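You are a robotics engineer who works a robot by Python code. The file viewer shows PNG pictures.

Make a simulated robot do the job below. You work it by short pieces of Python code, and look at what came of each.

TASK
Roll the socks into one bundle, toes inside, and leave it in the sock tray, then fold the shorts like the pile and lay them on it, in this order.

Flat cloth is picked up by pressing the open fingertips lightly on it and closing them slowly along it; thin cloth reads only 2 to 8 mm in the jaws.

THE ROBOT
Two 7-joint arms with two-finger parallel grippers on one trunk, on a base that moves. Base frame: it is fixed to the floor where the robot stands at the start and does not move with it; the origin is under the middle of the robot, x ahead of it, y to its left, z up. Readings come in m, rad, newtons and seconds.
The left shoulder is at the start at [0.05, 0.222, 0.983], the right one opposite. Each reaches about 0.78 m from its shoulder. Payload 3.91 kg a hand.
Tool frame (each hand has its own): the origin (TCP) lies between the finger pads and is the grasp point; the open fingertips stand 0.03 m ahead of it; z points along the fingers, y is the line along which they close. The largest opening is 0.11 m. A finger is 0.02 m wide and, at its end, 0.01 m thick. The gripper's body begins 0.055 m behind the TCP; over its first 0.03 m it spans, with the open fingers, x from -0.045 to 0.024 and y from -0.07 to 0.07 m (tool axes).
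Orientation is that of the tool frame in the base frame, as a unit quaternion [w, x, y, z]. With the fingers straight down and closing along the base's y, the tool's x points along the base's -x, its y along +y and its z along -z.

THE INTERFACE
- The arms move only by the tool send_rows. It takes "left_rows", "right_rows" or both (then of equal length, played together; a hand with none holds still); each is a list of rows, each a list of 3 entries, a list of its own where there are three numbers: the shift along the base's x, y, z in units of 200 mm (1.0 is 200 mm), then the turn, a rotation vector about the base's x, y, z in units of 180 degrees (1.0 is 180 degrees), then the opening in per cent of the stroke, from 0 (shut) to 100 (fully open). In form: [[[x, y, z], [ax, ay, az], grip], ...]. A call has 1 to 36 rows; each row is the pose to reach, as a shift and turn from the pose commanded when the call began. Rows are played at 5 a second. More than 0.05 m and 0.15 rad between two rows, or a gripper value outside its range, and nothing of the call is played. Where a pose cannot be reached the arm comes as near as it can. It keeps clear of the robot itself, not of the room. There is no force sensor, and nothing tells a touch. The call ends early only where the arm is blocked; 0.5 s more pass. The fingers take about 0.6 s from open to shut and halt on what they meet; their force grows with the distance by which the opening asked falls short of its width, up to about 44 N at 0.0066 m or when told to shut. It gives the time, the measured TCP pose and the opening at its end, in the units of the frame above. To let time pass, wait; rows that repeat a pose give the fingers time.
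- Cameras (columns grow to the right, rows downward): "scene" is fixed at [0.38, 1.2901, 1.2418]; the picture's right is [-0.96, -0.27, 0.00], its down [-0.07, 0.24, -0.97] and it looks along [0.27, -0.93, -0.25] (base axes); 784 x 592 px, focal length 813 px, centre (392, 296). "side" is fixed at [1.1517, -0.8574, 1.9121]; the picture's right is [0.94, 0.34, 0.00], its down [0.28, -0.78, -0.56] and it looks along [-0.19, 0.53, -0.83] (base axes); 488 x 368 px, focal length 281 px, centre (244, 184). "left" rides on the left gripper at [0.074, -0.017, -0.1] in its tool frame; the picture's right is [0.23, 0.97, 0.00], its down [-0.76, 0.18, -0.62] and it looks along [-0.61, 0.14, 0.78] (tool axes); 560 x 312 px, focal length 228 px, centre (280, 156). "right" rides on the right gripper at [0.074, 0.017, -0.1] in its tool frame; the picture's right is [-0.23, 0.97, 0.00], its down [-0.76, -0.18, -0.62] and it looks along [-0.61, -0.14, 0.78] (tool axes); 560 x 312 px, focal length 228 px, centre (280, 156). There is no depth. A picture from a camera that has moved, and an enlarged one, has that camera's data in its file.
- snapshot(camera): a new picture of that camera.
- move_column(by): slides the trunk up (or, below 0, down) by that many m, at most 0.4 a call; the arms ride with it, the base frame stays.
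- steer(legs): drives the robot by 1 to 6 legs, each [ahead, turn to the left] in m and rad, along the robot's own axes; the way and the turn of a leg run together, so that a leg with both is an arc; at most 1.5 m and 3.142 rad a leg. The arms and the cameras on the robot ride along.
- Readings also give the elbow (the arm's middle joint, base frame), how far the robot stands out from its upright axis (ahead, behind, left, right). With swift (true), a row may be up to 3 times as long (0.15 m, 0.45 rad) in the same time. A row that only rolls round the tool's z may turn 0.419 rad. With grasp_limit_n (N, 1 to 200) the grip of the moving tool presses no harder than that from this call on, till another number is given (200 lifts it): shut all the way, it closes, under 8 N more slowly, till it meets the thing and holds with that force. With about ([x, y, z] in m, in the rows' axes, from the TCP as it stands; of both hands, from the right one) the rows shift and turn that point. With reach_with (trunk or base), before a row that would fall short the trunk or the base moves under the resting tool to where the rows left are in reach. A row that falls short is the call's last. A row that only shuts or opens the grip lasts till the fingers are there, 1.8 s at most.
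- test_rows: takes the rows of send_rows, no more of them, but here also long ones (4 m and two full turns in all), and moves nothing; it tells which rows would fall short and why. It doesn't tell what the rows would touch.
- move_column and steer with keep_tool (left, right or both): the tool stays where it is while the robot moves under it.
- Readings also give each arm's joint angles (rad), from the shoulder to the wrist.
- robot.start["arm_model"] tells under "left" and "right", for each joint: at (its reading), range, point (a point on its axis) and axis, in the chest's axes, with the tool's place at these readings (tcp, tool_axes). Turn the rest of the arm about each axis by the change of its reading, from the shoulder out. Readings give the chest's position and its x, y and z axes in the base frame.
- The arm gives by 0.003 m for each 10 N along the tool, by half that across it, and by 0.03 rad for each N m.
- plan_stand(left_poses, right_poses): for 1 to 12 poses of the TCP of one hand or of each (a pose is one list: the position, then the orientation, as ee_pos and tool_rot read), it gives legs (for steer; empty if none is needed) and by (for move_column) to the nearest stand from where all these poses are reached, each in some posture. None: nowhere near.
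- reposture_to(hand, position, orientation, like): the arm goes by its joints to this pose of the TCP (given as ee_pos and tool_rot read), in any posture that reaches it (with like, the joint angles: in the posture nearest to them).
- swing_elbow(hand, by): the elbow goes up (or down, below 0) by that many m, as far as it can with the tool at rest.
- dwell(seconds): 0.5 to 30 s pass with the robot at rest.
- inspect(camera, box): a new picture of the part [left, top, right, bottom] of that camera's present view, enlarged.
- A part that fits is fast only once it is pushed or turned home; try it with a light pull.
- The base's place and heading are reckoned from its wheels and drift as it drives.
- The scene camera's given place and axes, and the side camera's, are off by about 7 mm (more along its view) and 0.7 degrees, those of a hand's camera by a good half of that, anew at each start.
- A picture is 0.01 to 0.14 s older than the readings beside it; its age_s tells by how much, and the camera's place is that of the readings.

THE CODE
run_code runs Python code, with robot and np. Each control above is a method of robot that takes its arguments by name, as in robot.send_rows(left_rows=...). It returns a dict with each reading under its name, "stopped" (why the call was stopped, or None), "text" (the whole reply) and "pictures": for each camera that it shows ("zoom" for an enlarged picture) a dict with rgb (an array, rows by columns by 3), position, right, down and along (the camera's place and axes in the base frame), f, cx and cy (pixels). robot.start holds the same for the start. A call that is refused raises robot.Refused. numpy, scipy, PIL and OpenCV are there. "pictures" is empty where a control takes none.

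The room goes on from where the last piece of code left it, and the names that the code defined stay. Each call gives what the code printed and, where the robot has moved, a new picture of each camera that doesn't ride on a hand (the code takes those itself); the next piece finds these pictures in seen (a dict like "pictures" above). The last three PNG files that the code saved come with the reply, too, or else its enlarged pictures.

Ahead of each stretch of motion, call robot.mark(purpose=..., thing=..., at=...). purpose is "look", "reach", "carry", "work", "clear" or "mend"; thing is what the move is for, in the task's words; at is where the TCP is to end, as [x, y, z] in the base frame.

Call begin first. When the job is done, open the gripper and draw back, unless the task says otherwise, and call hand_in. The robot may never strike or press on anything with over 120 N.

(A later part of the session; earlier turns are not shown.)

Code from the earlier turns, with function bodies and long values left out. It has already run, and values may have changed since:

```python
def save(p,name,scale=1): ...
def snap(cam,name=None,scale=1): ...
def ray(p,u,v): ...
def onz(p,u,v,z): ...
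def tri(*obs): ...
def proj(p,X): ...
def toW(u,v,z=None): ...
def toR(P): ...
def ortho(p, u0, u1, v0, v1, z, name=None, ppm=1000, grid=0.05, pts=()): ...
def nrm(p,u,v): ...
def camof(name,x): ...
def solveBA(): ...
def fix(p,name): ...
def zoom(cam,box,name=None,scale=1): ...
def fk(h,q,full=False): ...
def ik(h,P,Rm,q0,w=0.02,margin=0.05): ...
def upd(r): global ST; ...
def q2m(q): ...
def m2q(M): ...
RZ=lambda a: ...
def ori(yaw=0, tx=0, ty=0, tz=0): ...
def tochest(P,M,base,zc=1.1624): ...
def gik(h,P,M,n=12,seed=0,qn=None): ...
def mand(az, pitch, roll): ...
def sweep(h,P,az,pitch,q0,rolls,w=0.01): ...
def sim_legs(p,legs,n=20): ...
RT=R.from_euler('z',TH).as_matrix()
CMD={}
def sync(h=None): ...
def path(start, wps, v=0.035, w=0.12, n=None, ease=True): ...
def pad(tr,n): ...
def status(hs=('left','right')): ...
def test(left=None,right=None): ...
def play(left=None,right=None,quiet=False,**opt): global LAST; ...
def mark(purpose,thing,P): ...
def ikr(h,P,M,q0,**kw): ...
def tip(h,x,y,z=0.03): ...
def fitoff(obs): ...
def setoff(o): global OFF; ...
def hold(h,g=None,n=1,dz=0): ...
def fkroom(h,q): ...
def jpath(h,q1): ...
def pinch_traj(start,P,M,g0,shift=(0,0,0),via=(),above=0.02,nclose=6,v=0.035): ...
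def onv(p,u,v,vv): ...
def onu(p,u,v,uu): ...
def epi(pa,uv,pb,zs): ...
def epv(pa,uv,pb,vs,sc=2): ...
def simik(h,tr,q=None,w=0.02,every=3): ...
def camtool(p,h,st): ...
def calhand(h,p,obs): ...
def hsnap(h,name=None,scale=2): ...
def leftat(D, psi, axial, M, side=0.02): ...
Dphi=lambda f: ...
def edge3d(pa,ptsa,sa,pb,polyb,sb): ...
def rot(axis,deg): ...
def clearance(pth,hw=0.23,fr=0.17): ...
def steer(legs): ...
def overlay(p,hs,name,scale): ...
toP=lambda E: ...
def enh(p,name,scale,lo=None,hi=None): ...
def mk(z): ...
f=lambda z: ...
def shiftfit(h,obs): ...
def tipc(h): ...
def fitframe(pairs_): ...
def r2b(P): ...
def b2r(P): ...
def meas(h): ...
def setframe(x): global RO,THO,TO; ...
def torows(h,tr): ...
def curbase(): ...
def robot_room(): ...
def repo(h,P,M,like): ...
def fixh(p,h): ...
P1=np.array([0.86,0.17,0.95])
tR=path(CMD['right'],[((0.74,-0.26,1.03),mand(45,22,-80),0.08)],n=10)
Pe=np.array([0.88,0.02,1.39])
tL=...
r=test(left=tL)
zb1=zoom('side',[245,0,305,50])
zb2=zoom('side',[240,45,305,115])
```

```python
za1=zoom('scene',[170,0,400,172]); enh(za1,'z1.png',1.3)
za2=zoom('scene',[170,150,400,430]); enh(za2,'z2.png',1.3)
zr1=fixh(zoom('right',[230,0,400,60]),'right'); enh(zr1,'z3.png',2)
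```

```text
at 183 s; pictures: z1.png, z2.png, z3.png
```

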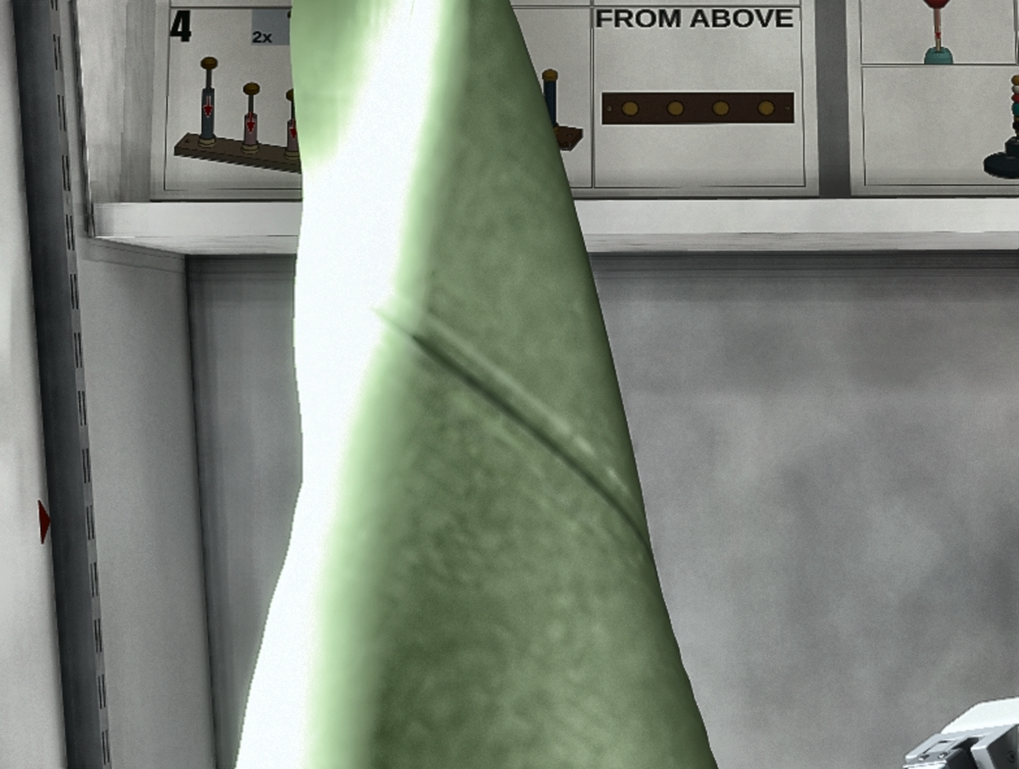

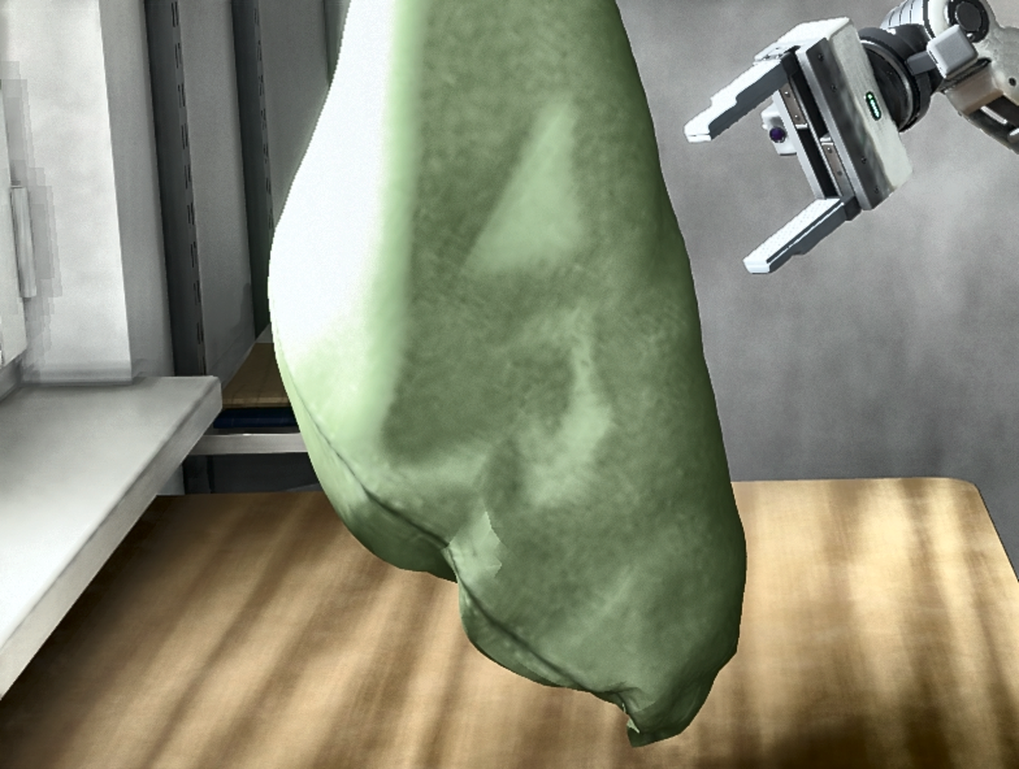

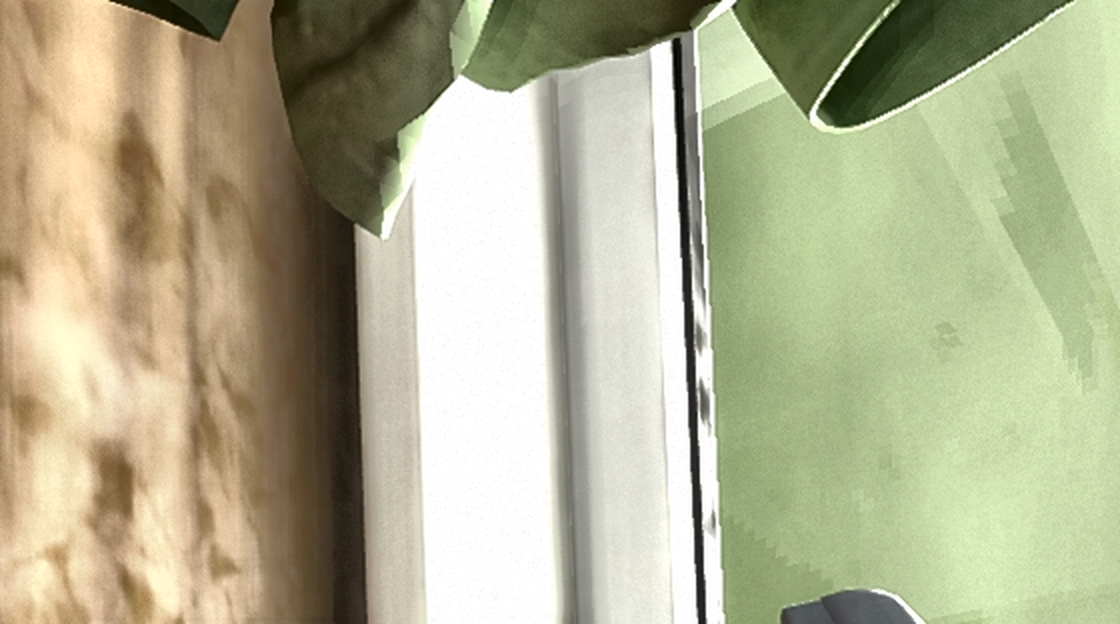

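```python
print('grip',tipc('left').round(3))
X,e=tri((zb2,535/2.2,578/2.2),(zr1,818/2,122/2)); print('loop bottom',toR(X).round(3),e,np.linalg.norm(toR(X)-tipc('left')))
for z in (1.0,1.03,1.06,1.09,1.12):
    X=toR(onz(zb2,623/2.2,435/2.2,z)); print('kink?',X.round(3),round(np.linalg.norm(X-tipc('left')),3),(1.3*proj(za2,RT@X)).round(),(2*proj(zr1,RT@X)).round())
for z in (0.98,1.0,1.03,1.06):
    X=toR(onz(zb2,685/2.2,420/2.2,z)); print('bulge?',X.round(3),(1.3*proj(za2,RT@X)).round())
zb3=zoom('side',[262,70,292,100]); save(zb3,'z1.png',2.2); enh(zb3,'z2.png',2.2)
za3=zoom('scene',[185,215,295,360]); enh(za3,'z3.png',1.3)
```

```text
grip [0.902 0.008 1.376]
loop bottom [ 0.92  -0.093  1.032] [0.0007, 0.0007] 0.3589371810623335
kink? [0.969 0.043 1.   ] 0.384 [307. 348.] [ 697. -291.]
kink? [0.963 0.002 1.03 ] 0.351 [328. 269.] [ 834. -199.]
kink? [ 0.957 -0.039  1.06 ] 0.324 [348. 194.] [993. -94.]
kink? [ 0.951 -0.079  1.09 ] 0.303 [367. 123.] [1176.   29.]
kink? [ 0.945 -0.12   1.12 ] 0.29 [385.  57.] [1392.  174.]
bulge? [1.002 0.081 0.98 ] [224. 411.]
bulge? [0.998 0.054 1.   ] [242. 355.]
bulge? [0.991 0.012 1.03 ] [267. 274.]
bulge? [ 0.984 -0.029  1.06 ] [291. 198.]
at 183 s; pictures: z1.png, z2.png, z3.png
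```

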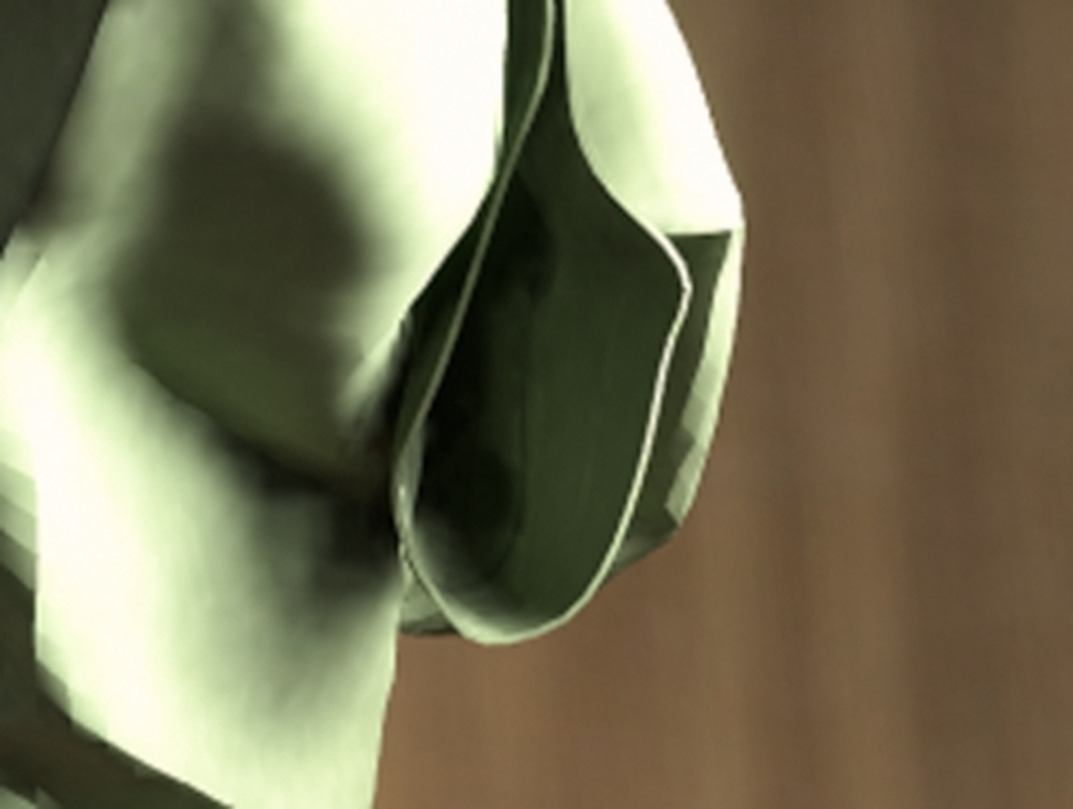

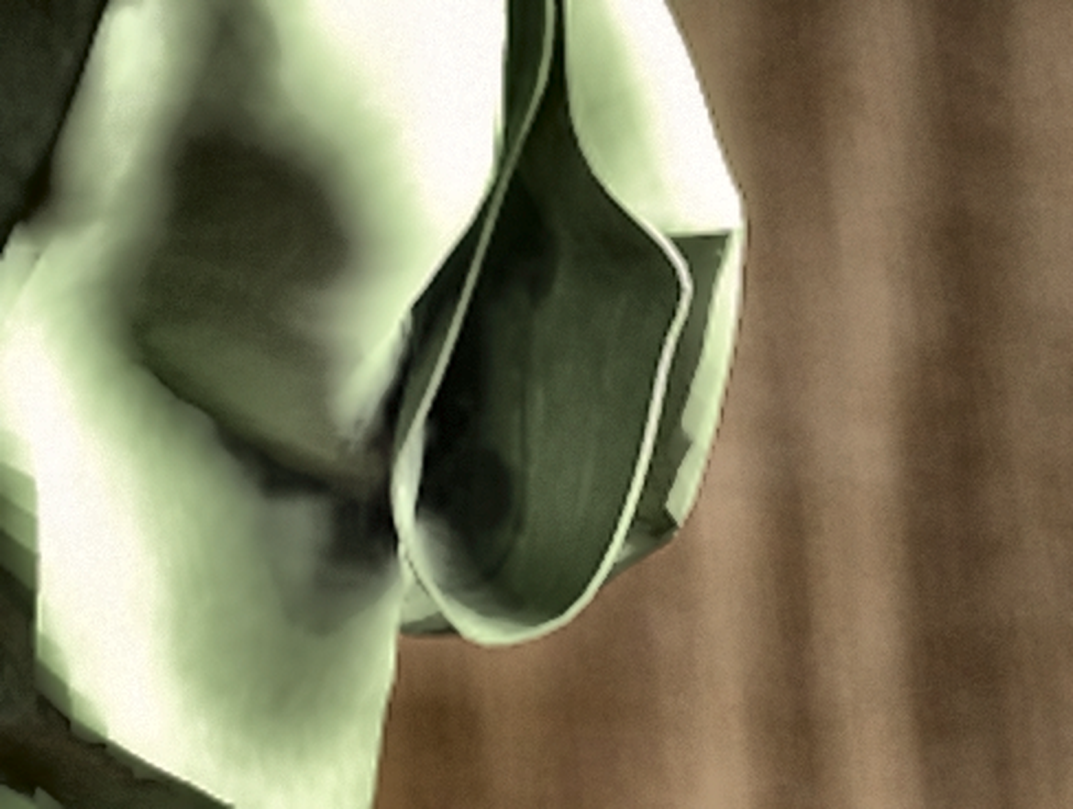

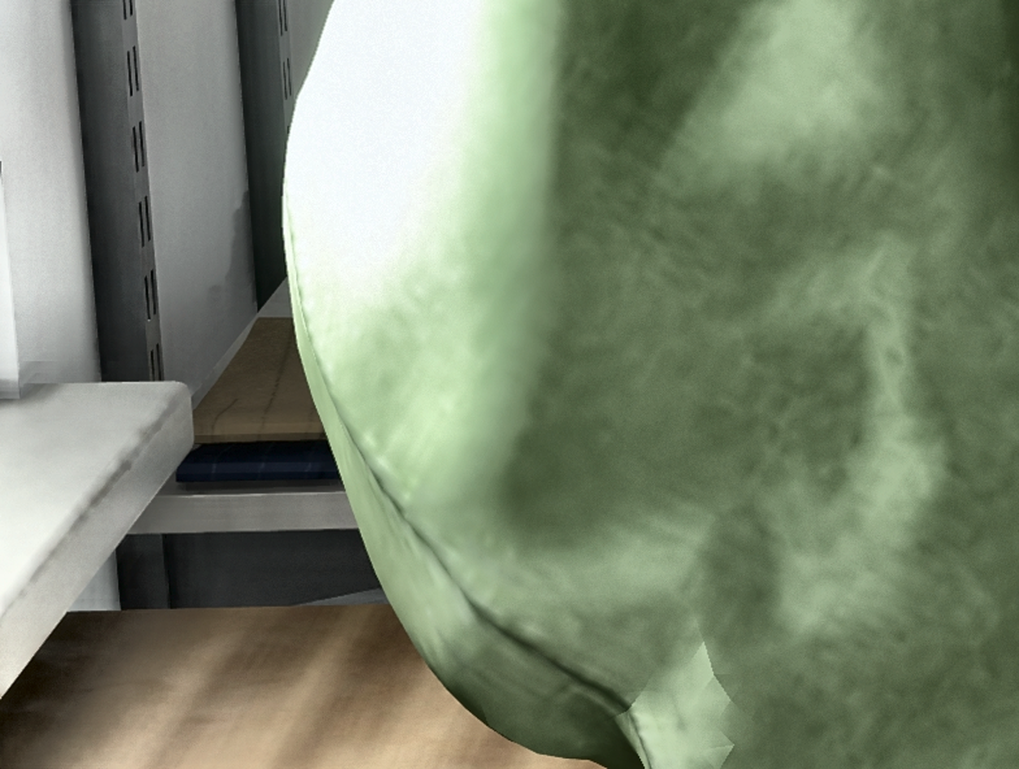

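```python
K=np.array([0.952,-0.072,1.085]); Mk=mand(66,20,-180)
Pp=K-0.115*Mk[:,2]+[0,0,-0.005]
tR=path(CMD['right'],[((0.84,-0.24,1.08),mand(55,21,-130),0.07),(Pp,Mk,0.05)])
r=test(right=tR)
if 'every row' in r['text']:
    mark('reach','shorts waistband at the side seam',K)
    play(right=tR)
    pr=hsnap('right','r.png')
    zr1=fixh(zoom('right',[160,0,400,135]),'right'); enh(zr1,'z1.png',2)
    zb3=zoom('side',[252,60,302,110]); save(zb3,'z2.png',2.2)
```

```text
every row is in reach
right P [ 0.9083 -0.1704  1.1197] err [0.3 0.3 0.4] ang 0.5 grip 0.0505 q [ 0.77  0.66 -0.23  1.7   1.65 -1.28 -0.6 ]
t 186.9 chest [ 0.38  -0.008  1.163]
at 187 s; pictures: scene, side, r.png, z1.png, z2.png
```

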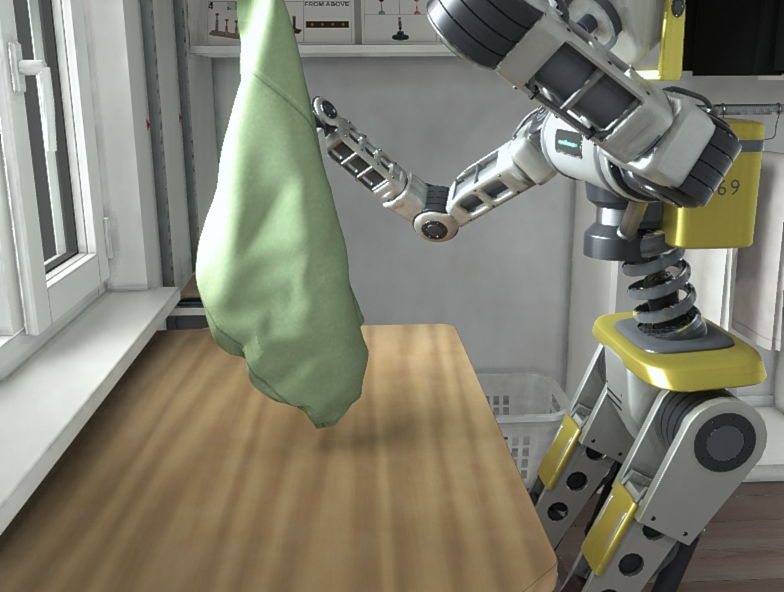

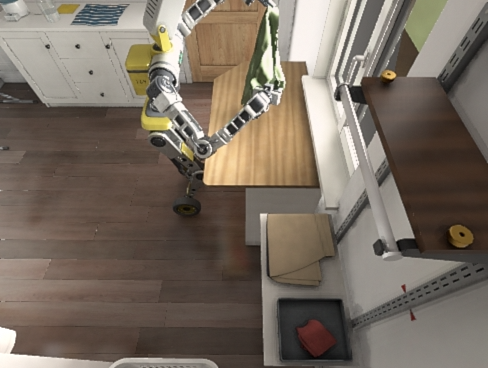

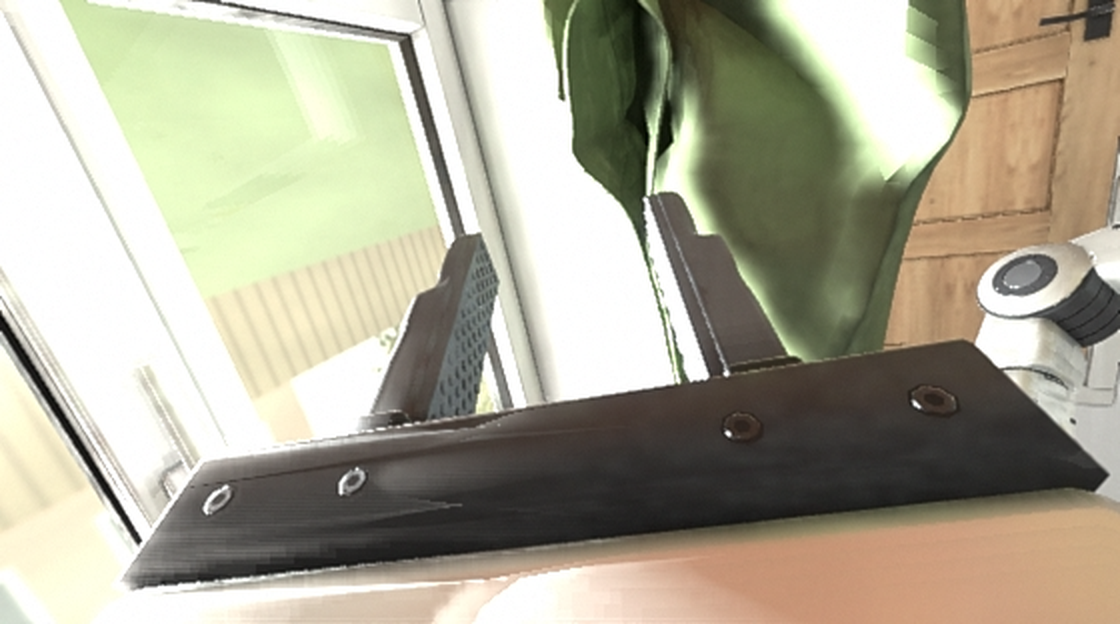

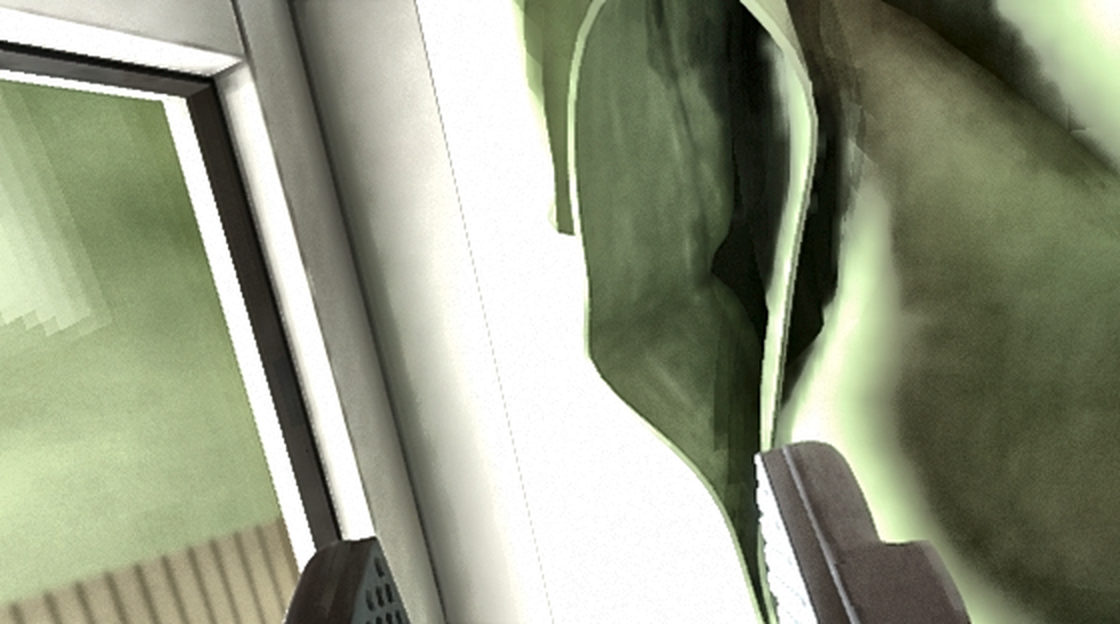

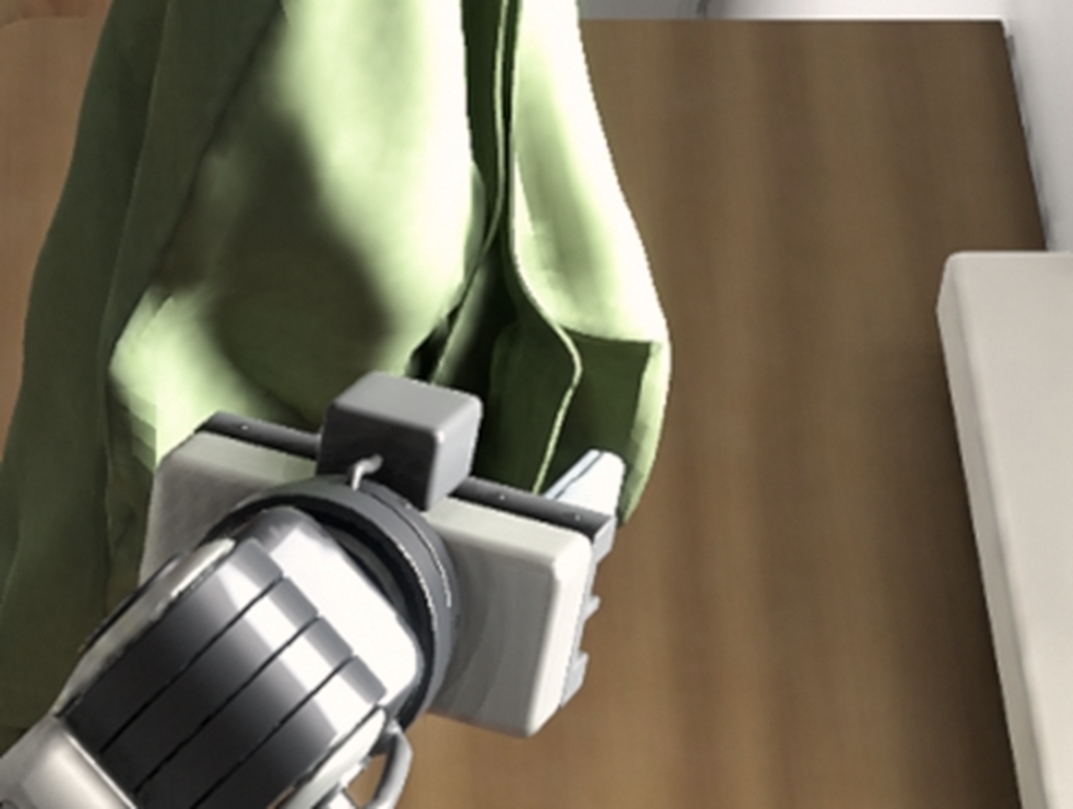

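```python
status(['left','right'])
import inspect as _ins
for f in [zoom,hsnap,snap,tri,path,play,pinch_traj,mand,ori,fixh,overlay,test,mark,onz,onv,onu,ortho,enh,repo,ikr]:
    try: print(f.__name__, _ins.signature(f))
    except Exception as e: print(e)
pr=hsnap('right','r1')
ps=snap('scene'); save(ps,'s1')
pd=snap('side'); save(pd,'d1')
```

```text
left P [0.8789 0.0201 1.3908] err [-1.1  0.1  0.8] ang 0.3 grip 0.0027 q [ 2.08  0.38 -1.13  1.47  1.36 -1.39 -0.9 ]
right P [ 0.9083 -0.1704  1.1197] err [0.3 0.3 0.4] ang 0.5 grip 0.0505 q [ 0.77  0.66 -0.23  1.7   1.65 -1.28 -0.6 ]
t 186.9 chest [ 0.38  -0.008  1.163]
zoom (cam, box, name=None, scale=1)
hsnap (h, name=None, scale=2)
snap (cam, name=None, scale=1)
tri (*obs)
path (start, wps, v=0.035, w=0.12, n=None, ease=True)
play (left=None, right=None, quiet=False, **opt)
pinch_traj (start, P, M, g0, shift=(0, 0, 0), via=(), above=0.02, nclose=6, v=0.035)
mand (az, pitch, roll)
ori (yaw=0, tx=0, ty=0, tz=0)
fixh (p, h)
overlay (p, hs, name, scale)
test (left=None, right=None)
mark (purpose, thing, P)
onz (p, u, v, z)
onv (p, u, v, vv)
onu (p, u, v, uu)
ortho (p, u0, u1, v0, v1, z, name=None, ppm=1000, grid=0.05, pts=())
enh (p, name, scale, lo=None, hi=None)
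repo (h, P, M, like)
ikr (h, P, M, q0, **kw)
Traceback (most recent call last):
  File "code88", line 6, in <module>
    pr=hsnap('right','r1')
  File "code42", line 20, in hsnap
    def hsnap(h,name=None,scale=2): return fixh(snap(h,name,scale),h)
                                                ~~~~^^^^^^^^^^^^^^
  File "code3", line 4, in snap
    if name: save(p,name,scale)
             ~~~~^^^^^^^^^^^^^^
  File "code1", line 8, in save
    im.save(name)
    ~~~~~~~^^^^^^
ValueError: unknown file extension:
at 187 s; pictures: none, as the robot has not moved
```

```python
pr=hsnap('right','r1.png')
ps=snap('scene','s1.png',1.5)
pd=snap('side','d1.png',2)
print(pr['position'],pr['f'])
```

```text
[0.89085944 0.03609279 1.08625419] 228.5
at 187 s; pictures: r1.png, s1.png, d1.png
```

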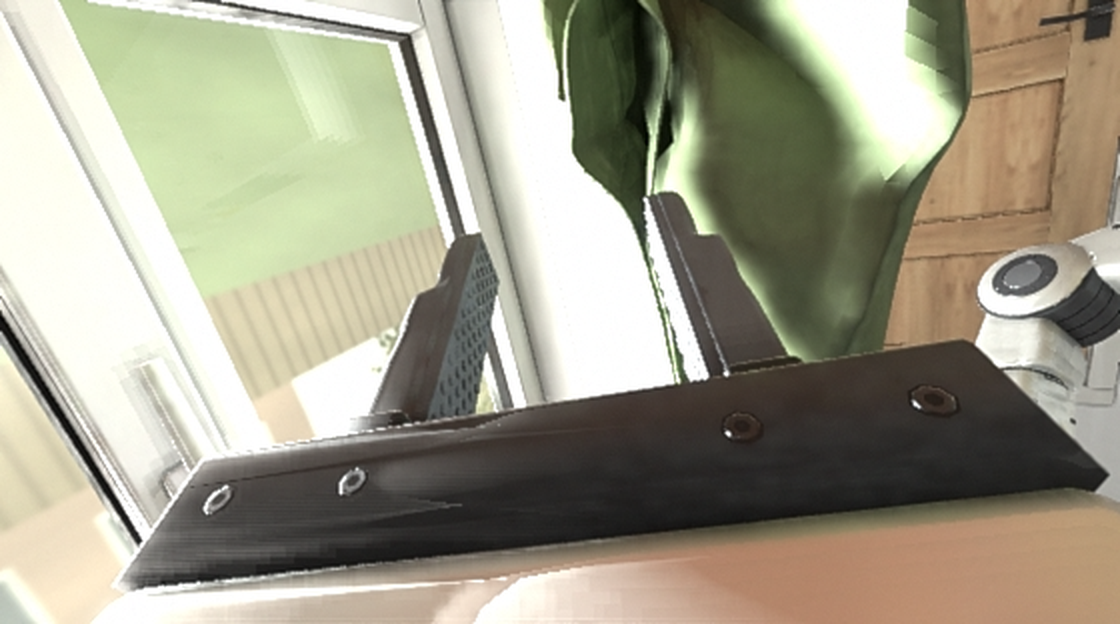

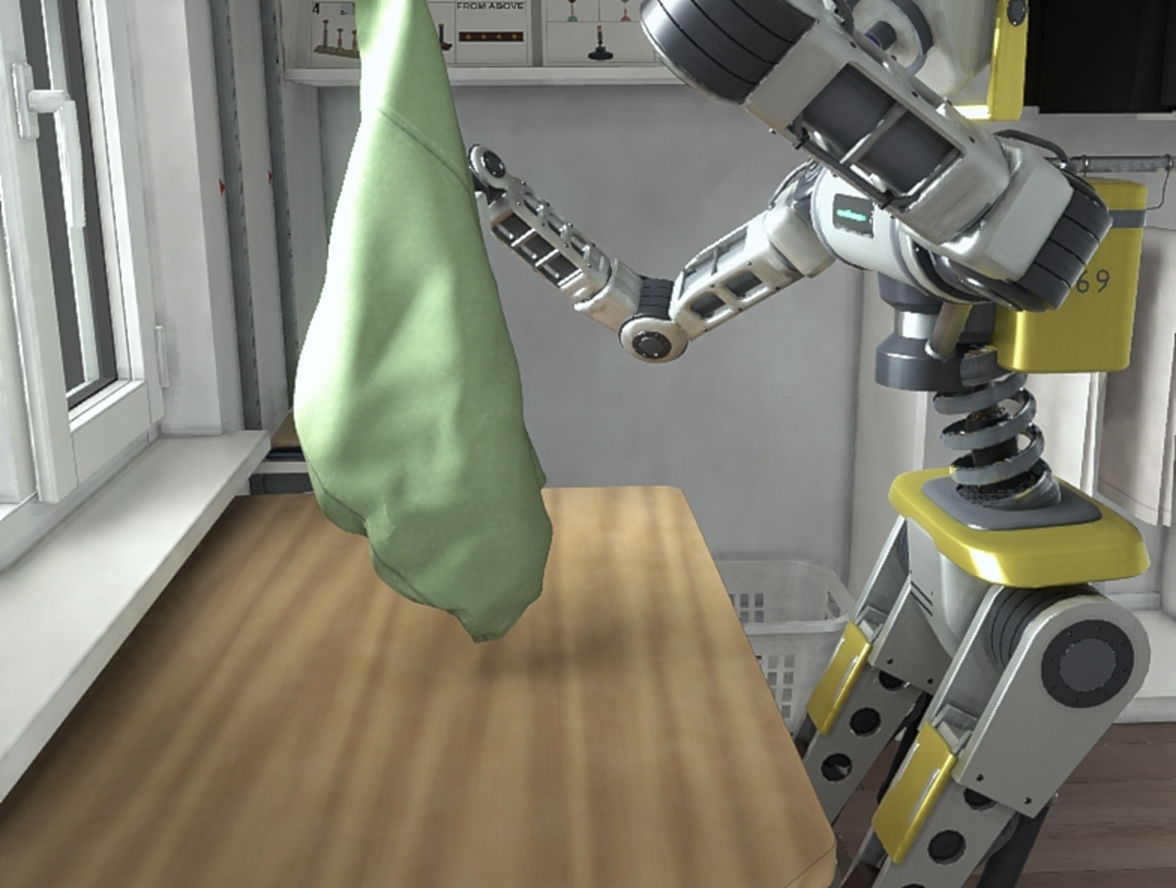

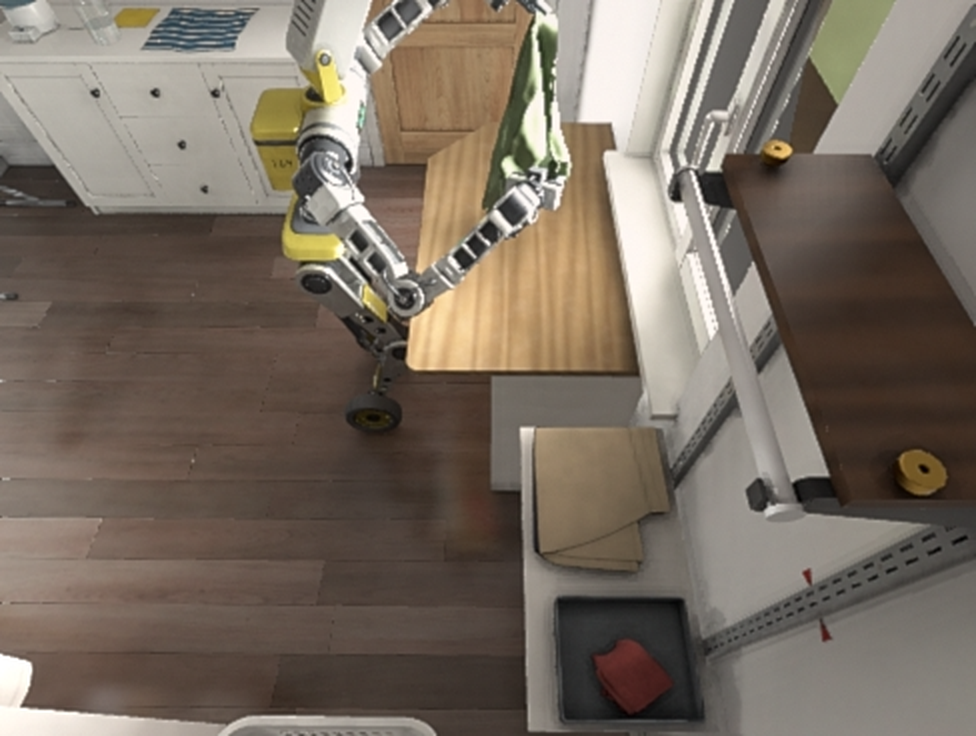

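```python
zr=fixh(zoom('right',[240,0,400,130],'zr1.png',1),'right')
zb=zoom('side',[230,0,310,110],'zb3.png',1)
print(zr['rgb'].shape, zb['rgb'].shape)
enh(zr,'zr1.png',2); enh(zb,'zb3.png',2)
```

```text
(312, 560, 3) (368, 488, 3)
at 187 s; pictures: zr1.png, zb3.png
```

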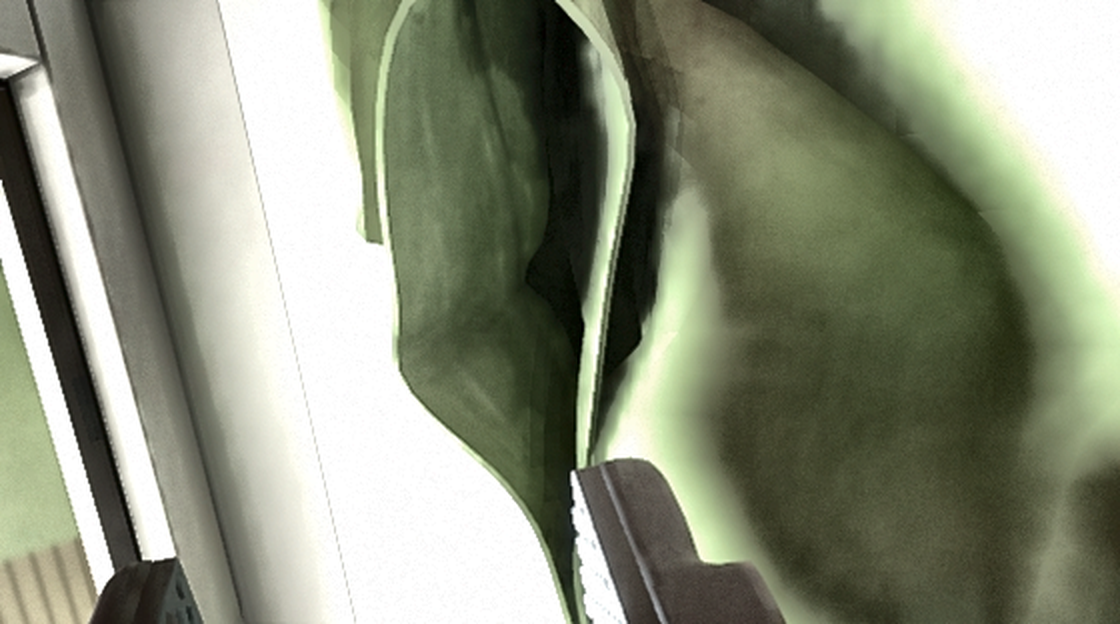

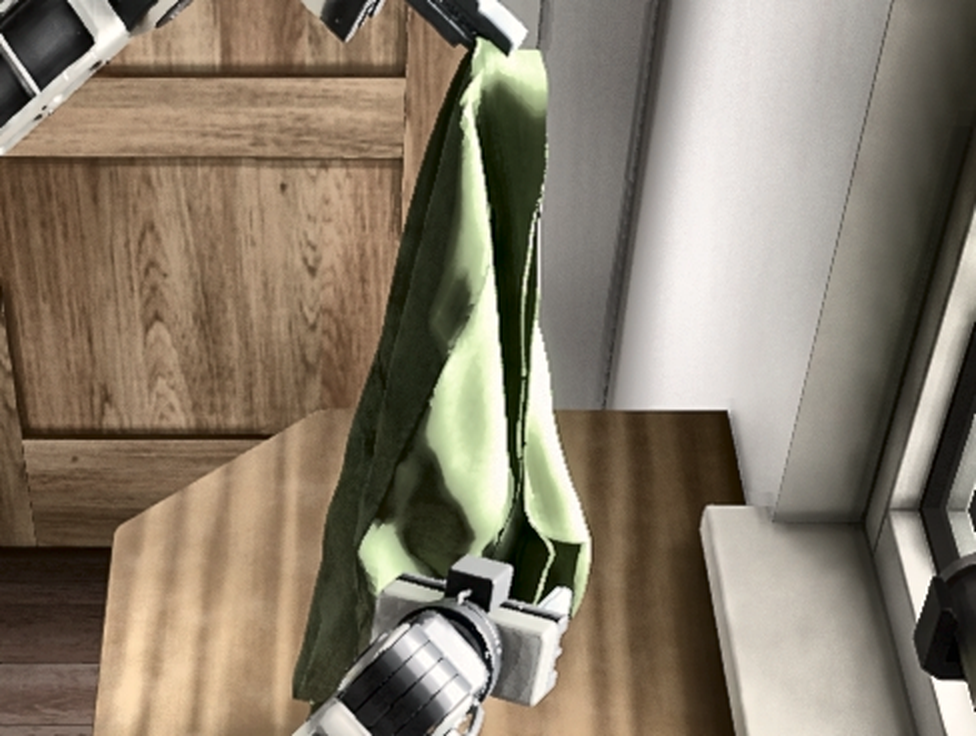

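```python
r=tri((zr,400/2,368/2),(zb,552/2,543/2)); print(r)
K=toR(r[0] if isinstance(r,tuple) else r); print(K)
zb2=zoom('side',[262,68,292,102],'zb4.png',1); enh(zb2,'zb4.png',2)
overlay(pr,['right'],'ov.png',2)
print(CMD['right'])
```

```text
(array([0.9163, 0.2666, 1.0852]), [0.0011, 0.0011])
[ 0.95222292 -0.062871    1.0852    ]
(array([ 0.90804615, -0.17072197,  1.11933232]), array([[-1.39112125e-01, -9.13545458e-01,  3.82207422e-01],
       [-3.12450948e-01,  4.06736643e-01,  8.58451925e-01],
       [-9.39692621e-01,  2.22044605e-16, -3.42020143e-01]]), 0.05)
at 187 s; pictures: zb4.png, ov.png
```

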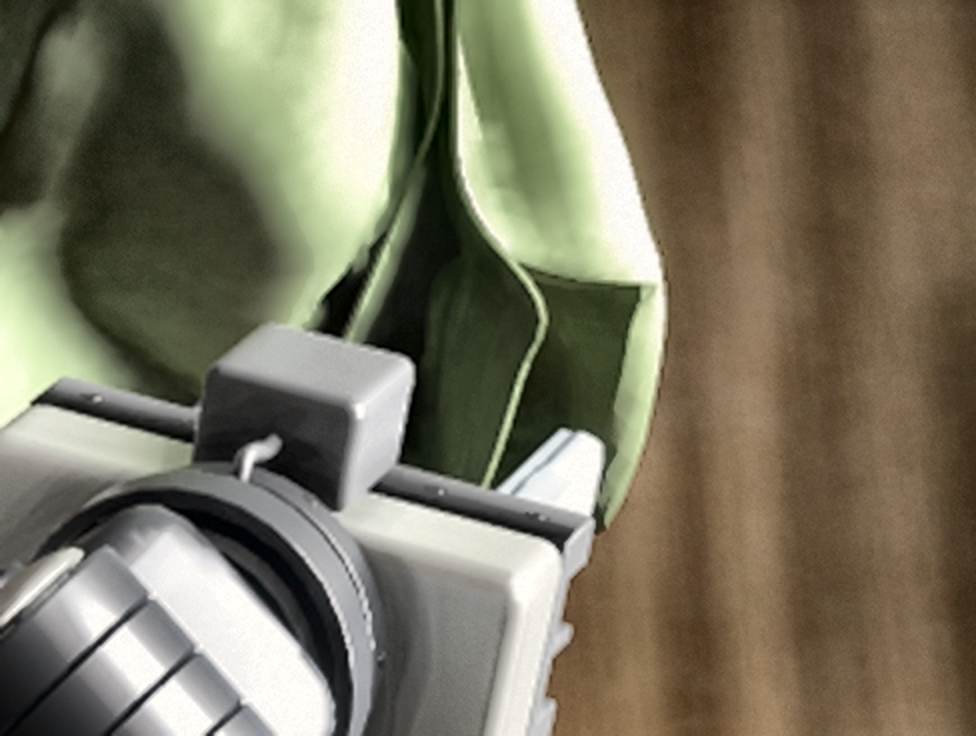

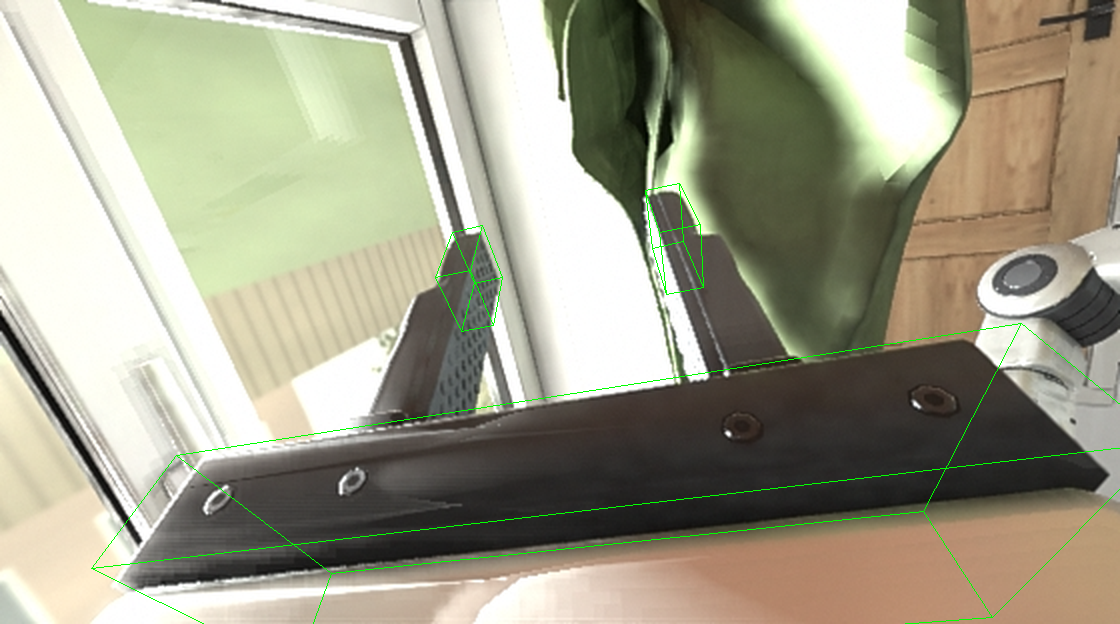

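```python
P0,M0,_=CMD['right']
r=tri((zr,400/2,368/2),(zb2,545/2,312/2)); K=toR(r[0]); print(K,r[1], M0.T@(K-P0))
for a,b in [((530,285),(650,287)),((470,320),(600,282)),((520,505),(460,180)),((600,300),(360,310))]:
    r=tri((zr,a[0]/2,a[1]/2),(zb2,b[0]/2,b[1]/2)); X=toR(r[0]); print(X.round(3),r[1],(M0.T@(X-K)).round(3))
```

```text
[ 0.9506745  -0.06975667  1.0845    ] [0.0007, 0.0007] [-0.00474515  0.00212335  0.11488008]
[ 0.96  -0.024  1.068] [0.0216, 0.0216] [0.    0.01  0.049]
[ 0.958 -0.038  1.075] [0.0103, 0.0103] [-0.002  0.006  0.033]
[ 0.931 -0.067  1.115] [0.0006, 0.0006] [-0.026  0.019 -0.016]
[ 0.911 -0.064  1.081] [0.0003, 0.0003] [ 0.007  0.038 -0.009]
at 187 s; pictures: none, as the robot has not moved
```

```python
P0,M0,_=CMD['right']
T=K+0.006*M0[:,2]+0.002*M0[:,0]
mark('reach','shorts (side seam at the waist)',T)
tr=path(CMD['right'],[(T-0.06*M0[:,2],M0,0.034),(T,M0,0.034)],v=0.02)
r=test(right=tr); print(len(tr),r['text'][:200])
if 'every row' in r['text']:
    play(right=tr)
    pr=hsnap('right','r1.png'); zb2=zoom('side',[255,62,300,107],'zb4.png',1); enh(zb2,'zb4.png',2)
```

```text
every row is in reach
8 every row is in reach
right P [ 0.953  -0.0652  1.0803] err [ 0.3  0.1 -0.3] ang 0.3 grip 0.0343 q [ 0.85  0.42 -0.44  1.56  1.42 -1.12 -0.59]
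t 189.1 chest [ 0.38  -0.008  1.163]
at 189 s; pictures: scene, side, r1.png, zb4.png
```

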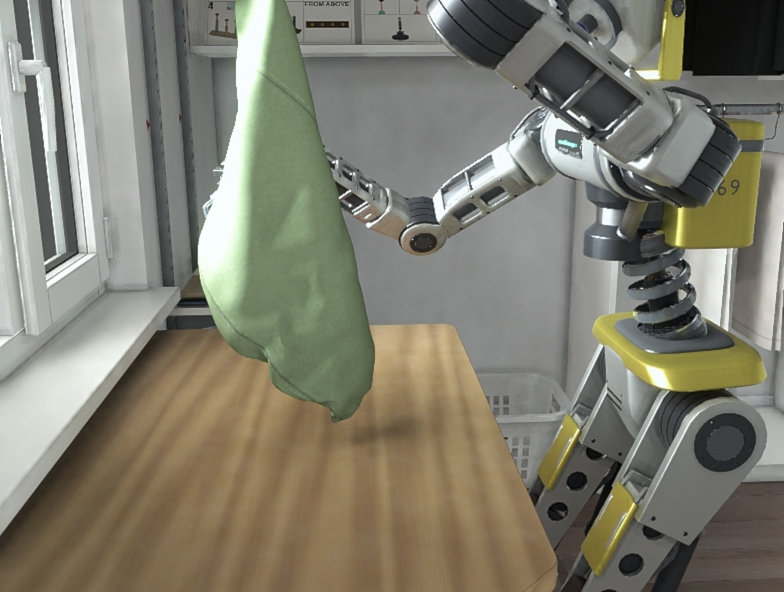

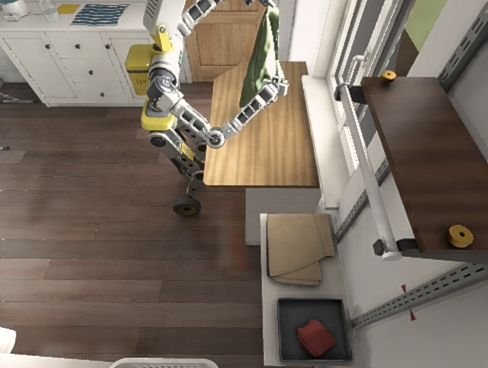

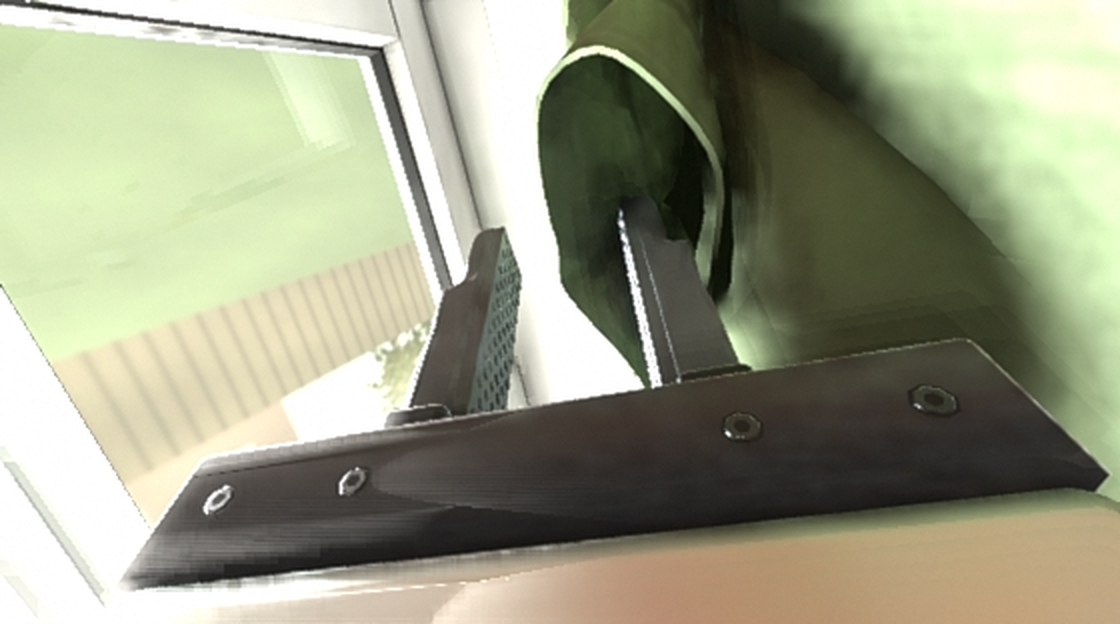

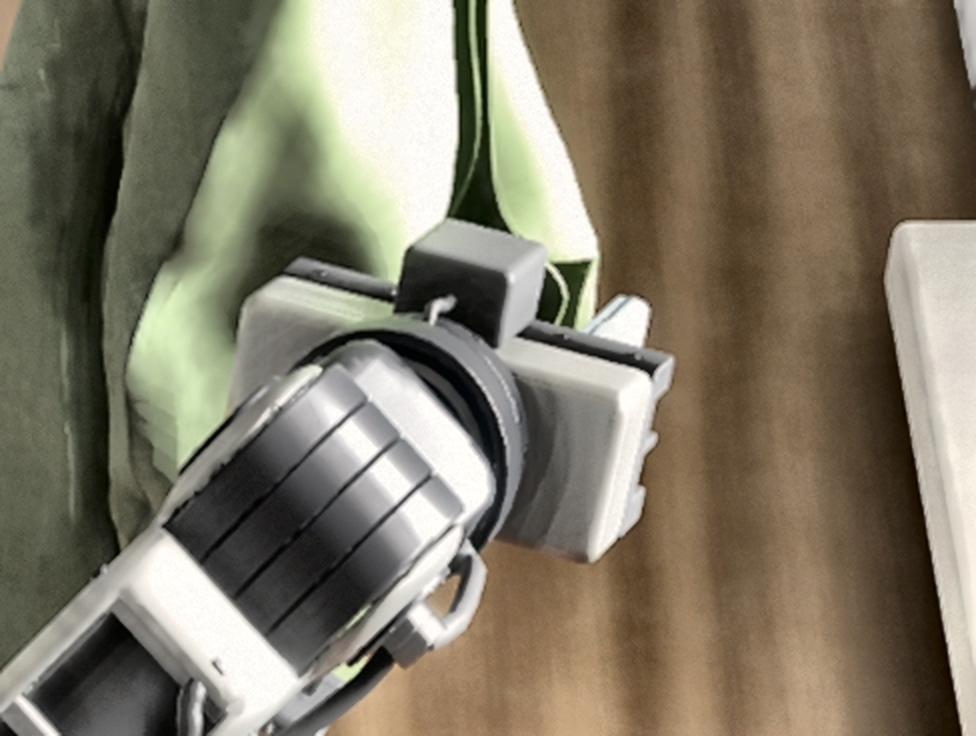

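```python
r=tri((pr,563/2,288/2),(zb2,566/2,290/2)); X=toR(r[0]); P0,M0,_=CMD['right']; print(X,r[1],M0.T@(X-P0))
play(right=[(P0,M0,g) for g in (0.022,0.01,0.0)])
pr=hsnap('right','r1.png')
```

```text
[ 0.96452183 -0.04691523  1.0828    ] [0.0011, 0.0011] [-0.00946568 -0.00335971  0.01948227]
right P [ 0.9534 -0.0655  1.0808] err [ 0.7 -0.3  0.2] ang 0.3 grip 0.002 q [ 0.86  0.42 -0.44  1.56  1.42 -1.12 -0.59]
t 196.2 chest [ 0.38  -0.008  1.163]
at 196 s; pictures: scene, side, r1.png
```

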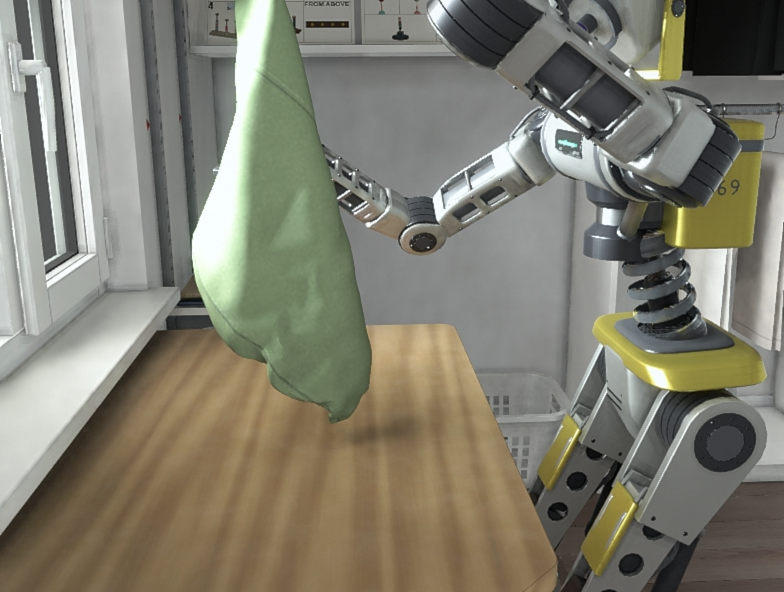

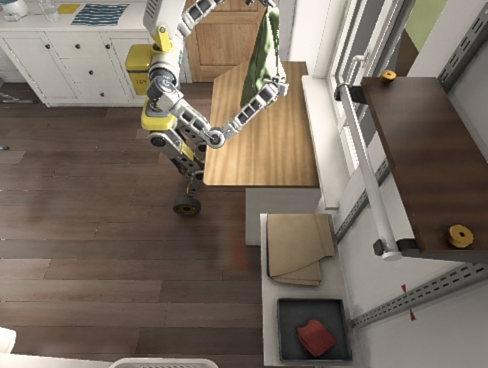

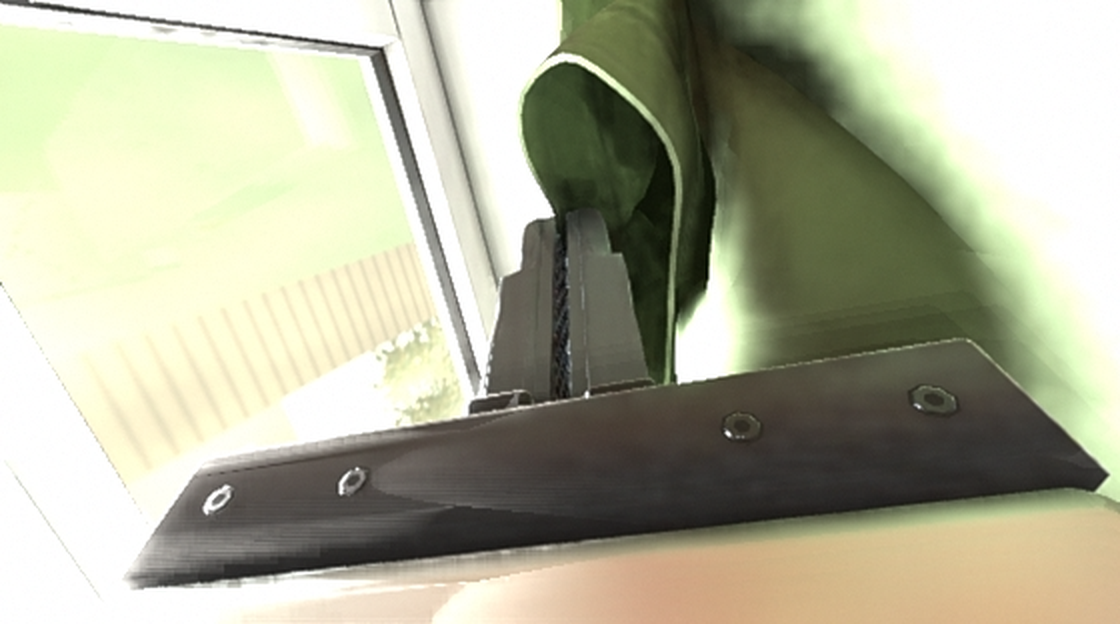

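```python
zr=fixh(zoom('right',[240,70,330,160],'zr1.png',1),'right'); enh(zr,'zr1.png',2,0,120)
zb2=zoom('side',[258,62,296,100],'zb4.png',1); enh(zb2,'zb4.png',2)
pl=hsnap('left','l1.png')
```

```text
at 196 s; pictures: zr1.png, zb4.png, l1.png
```

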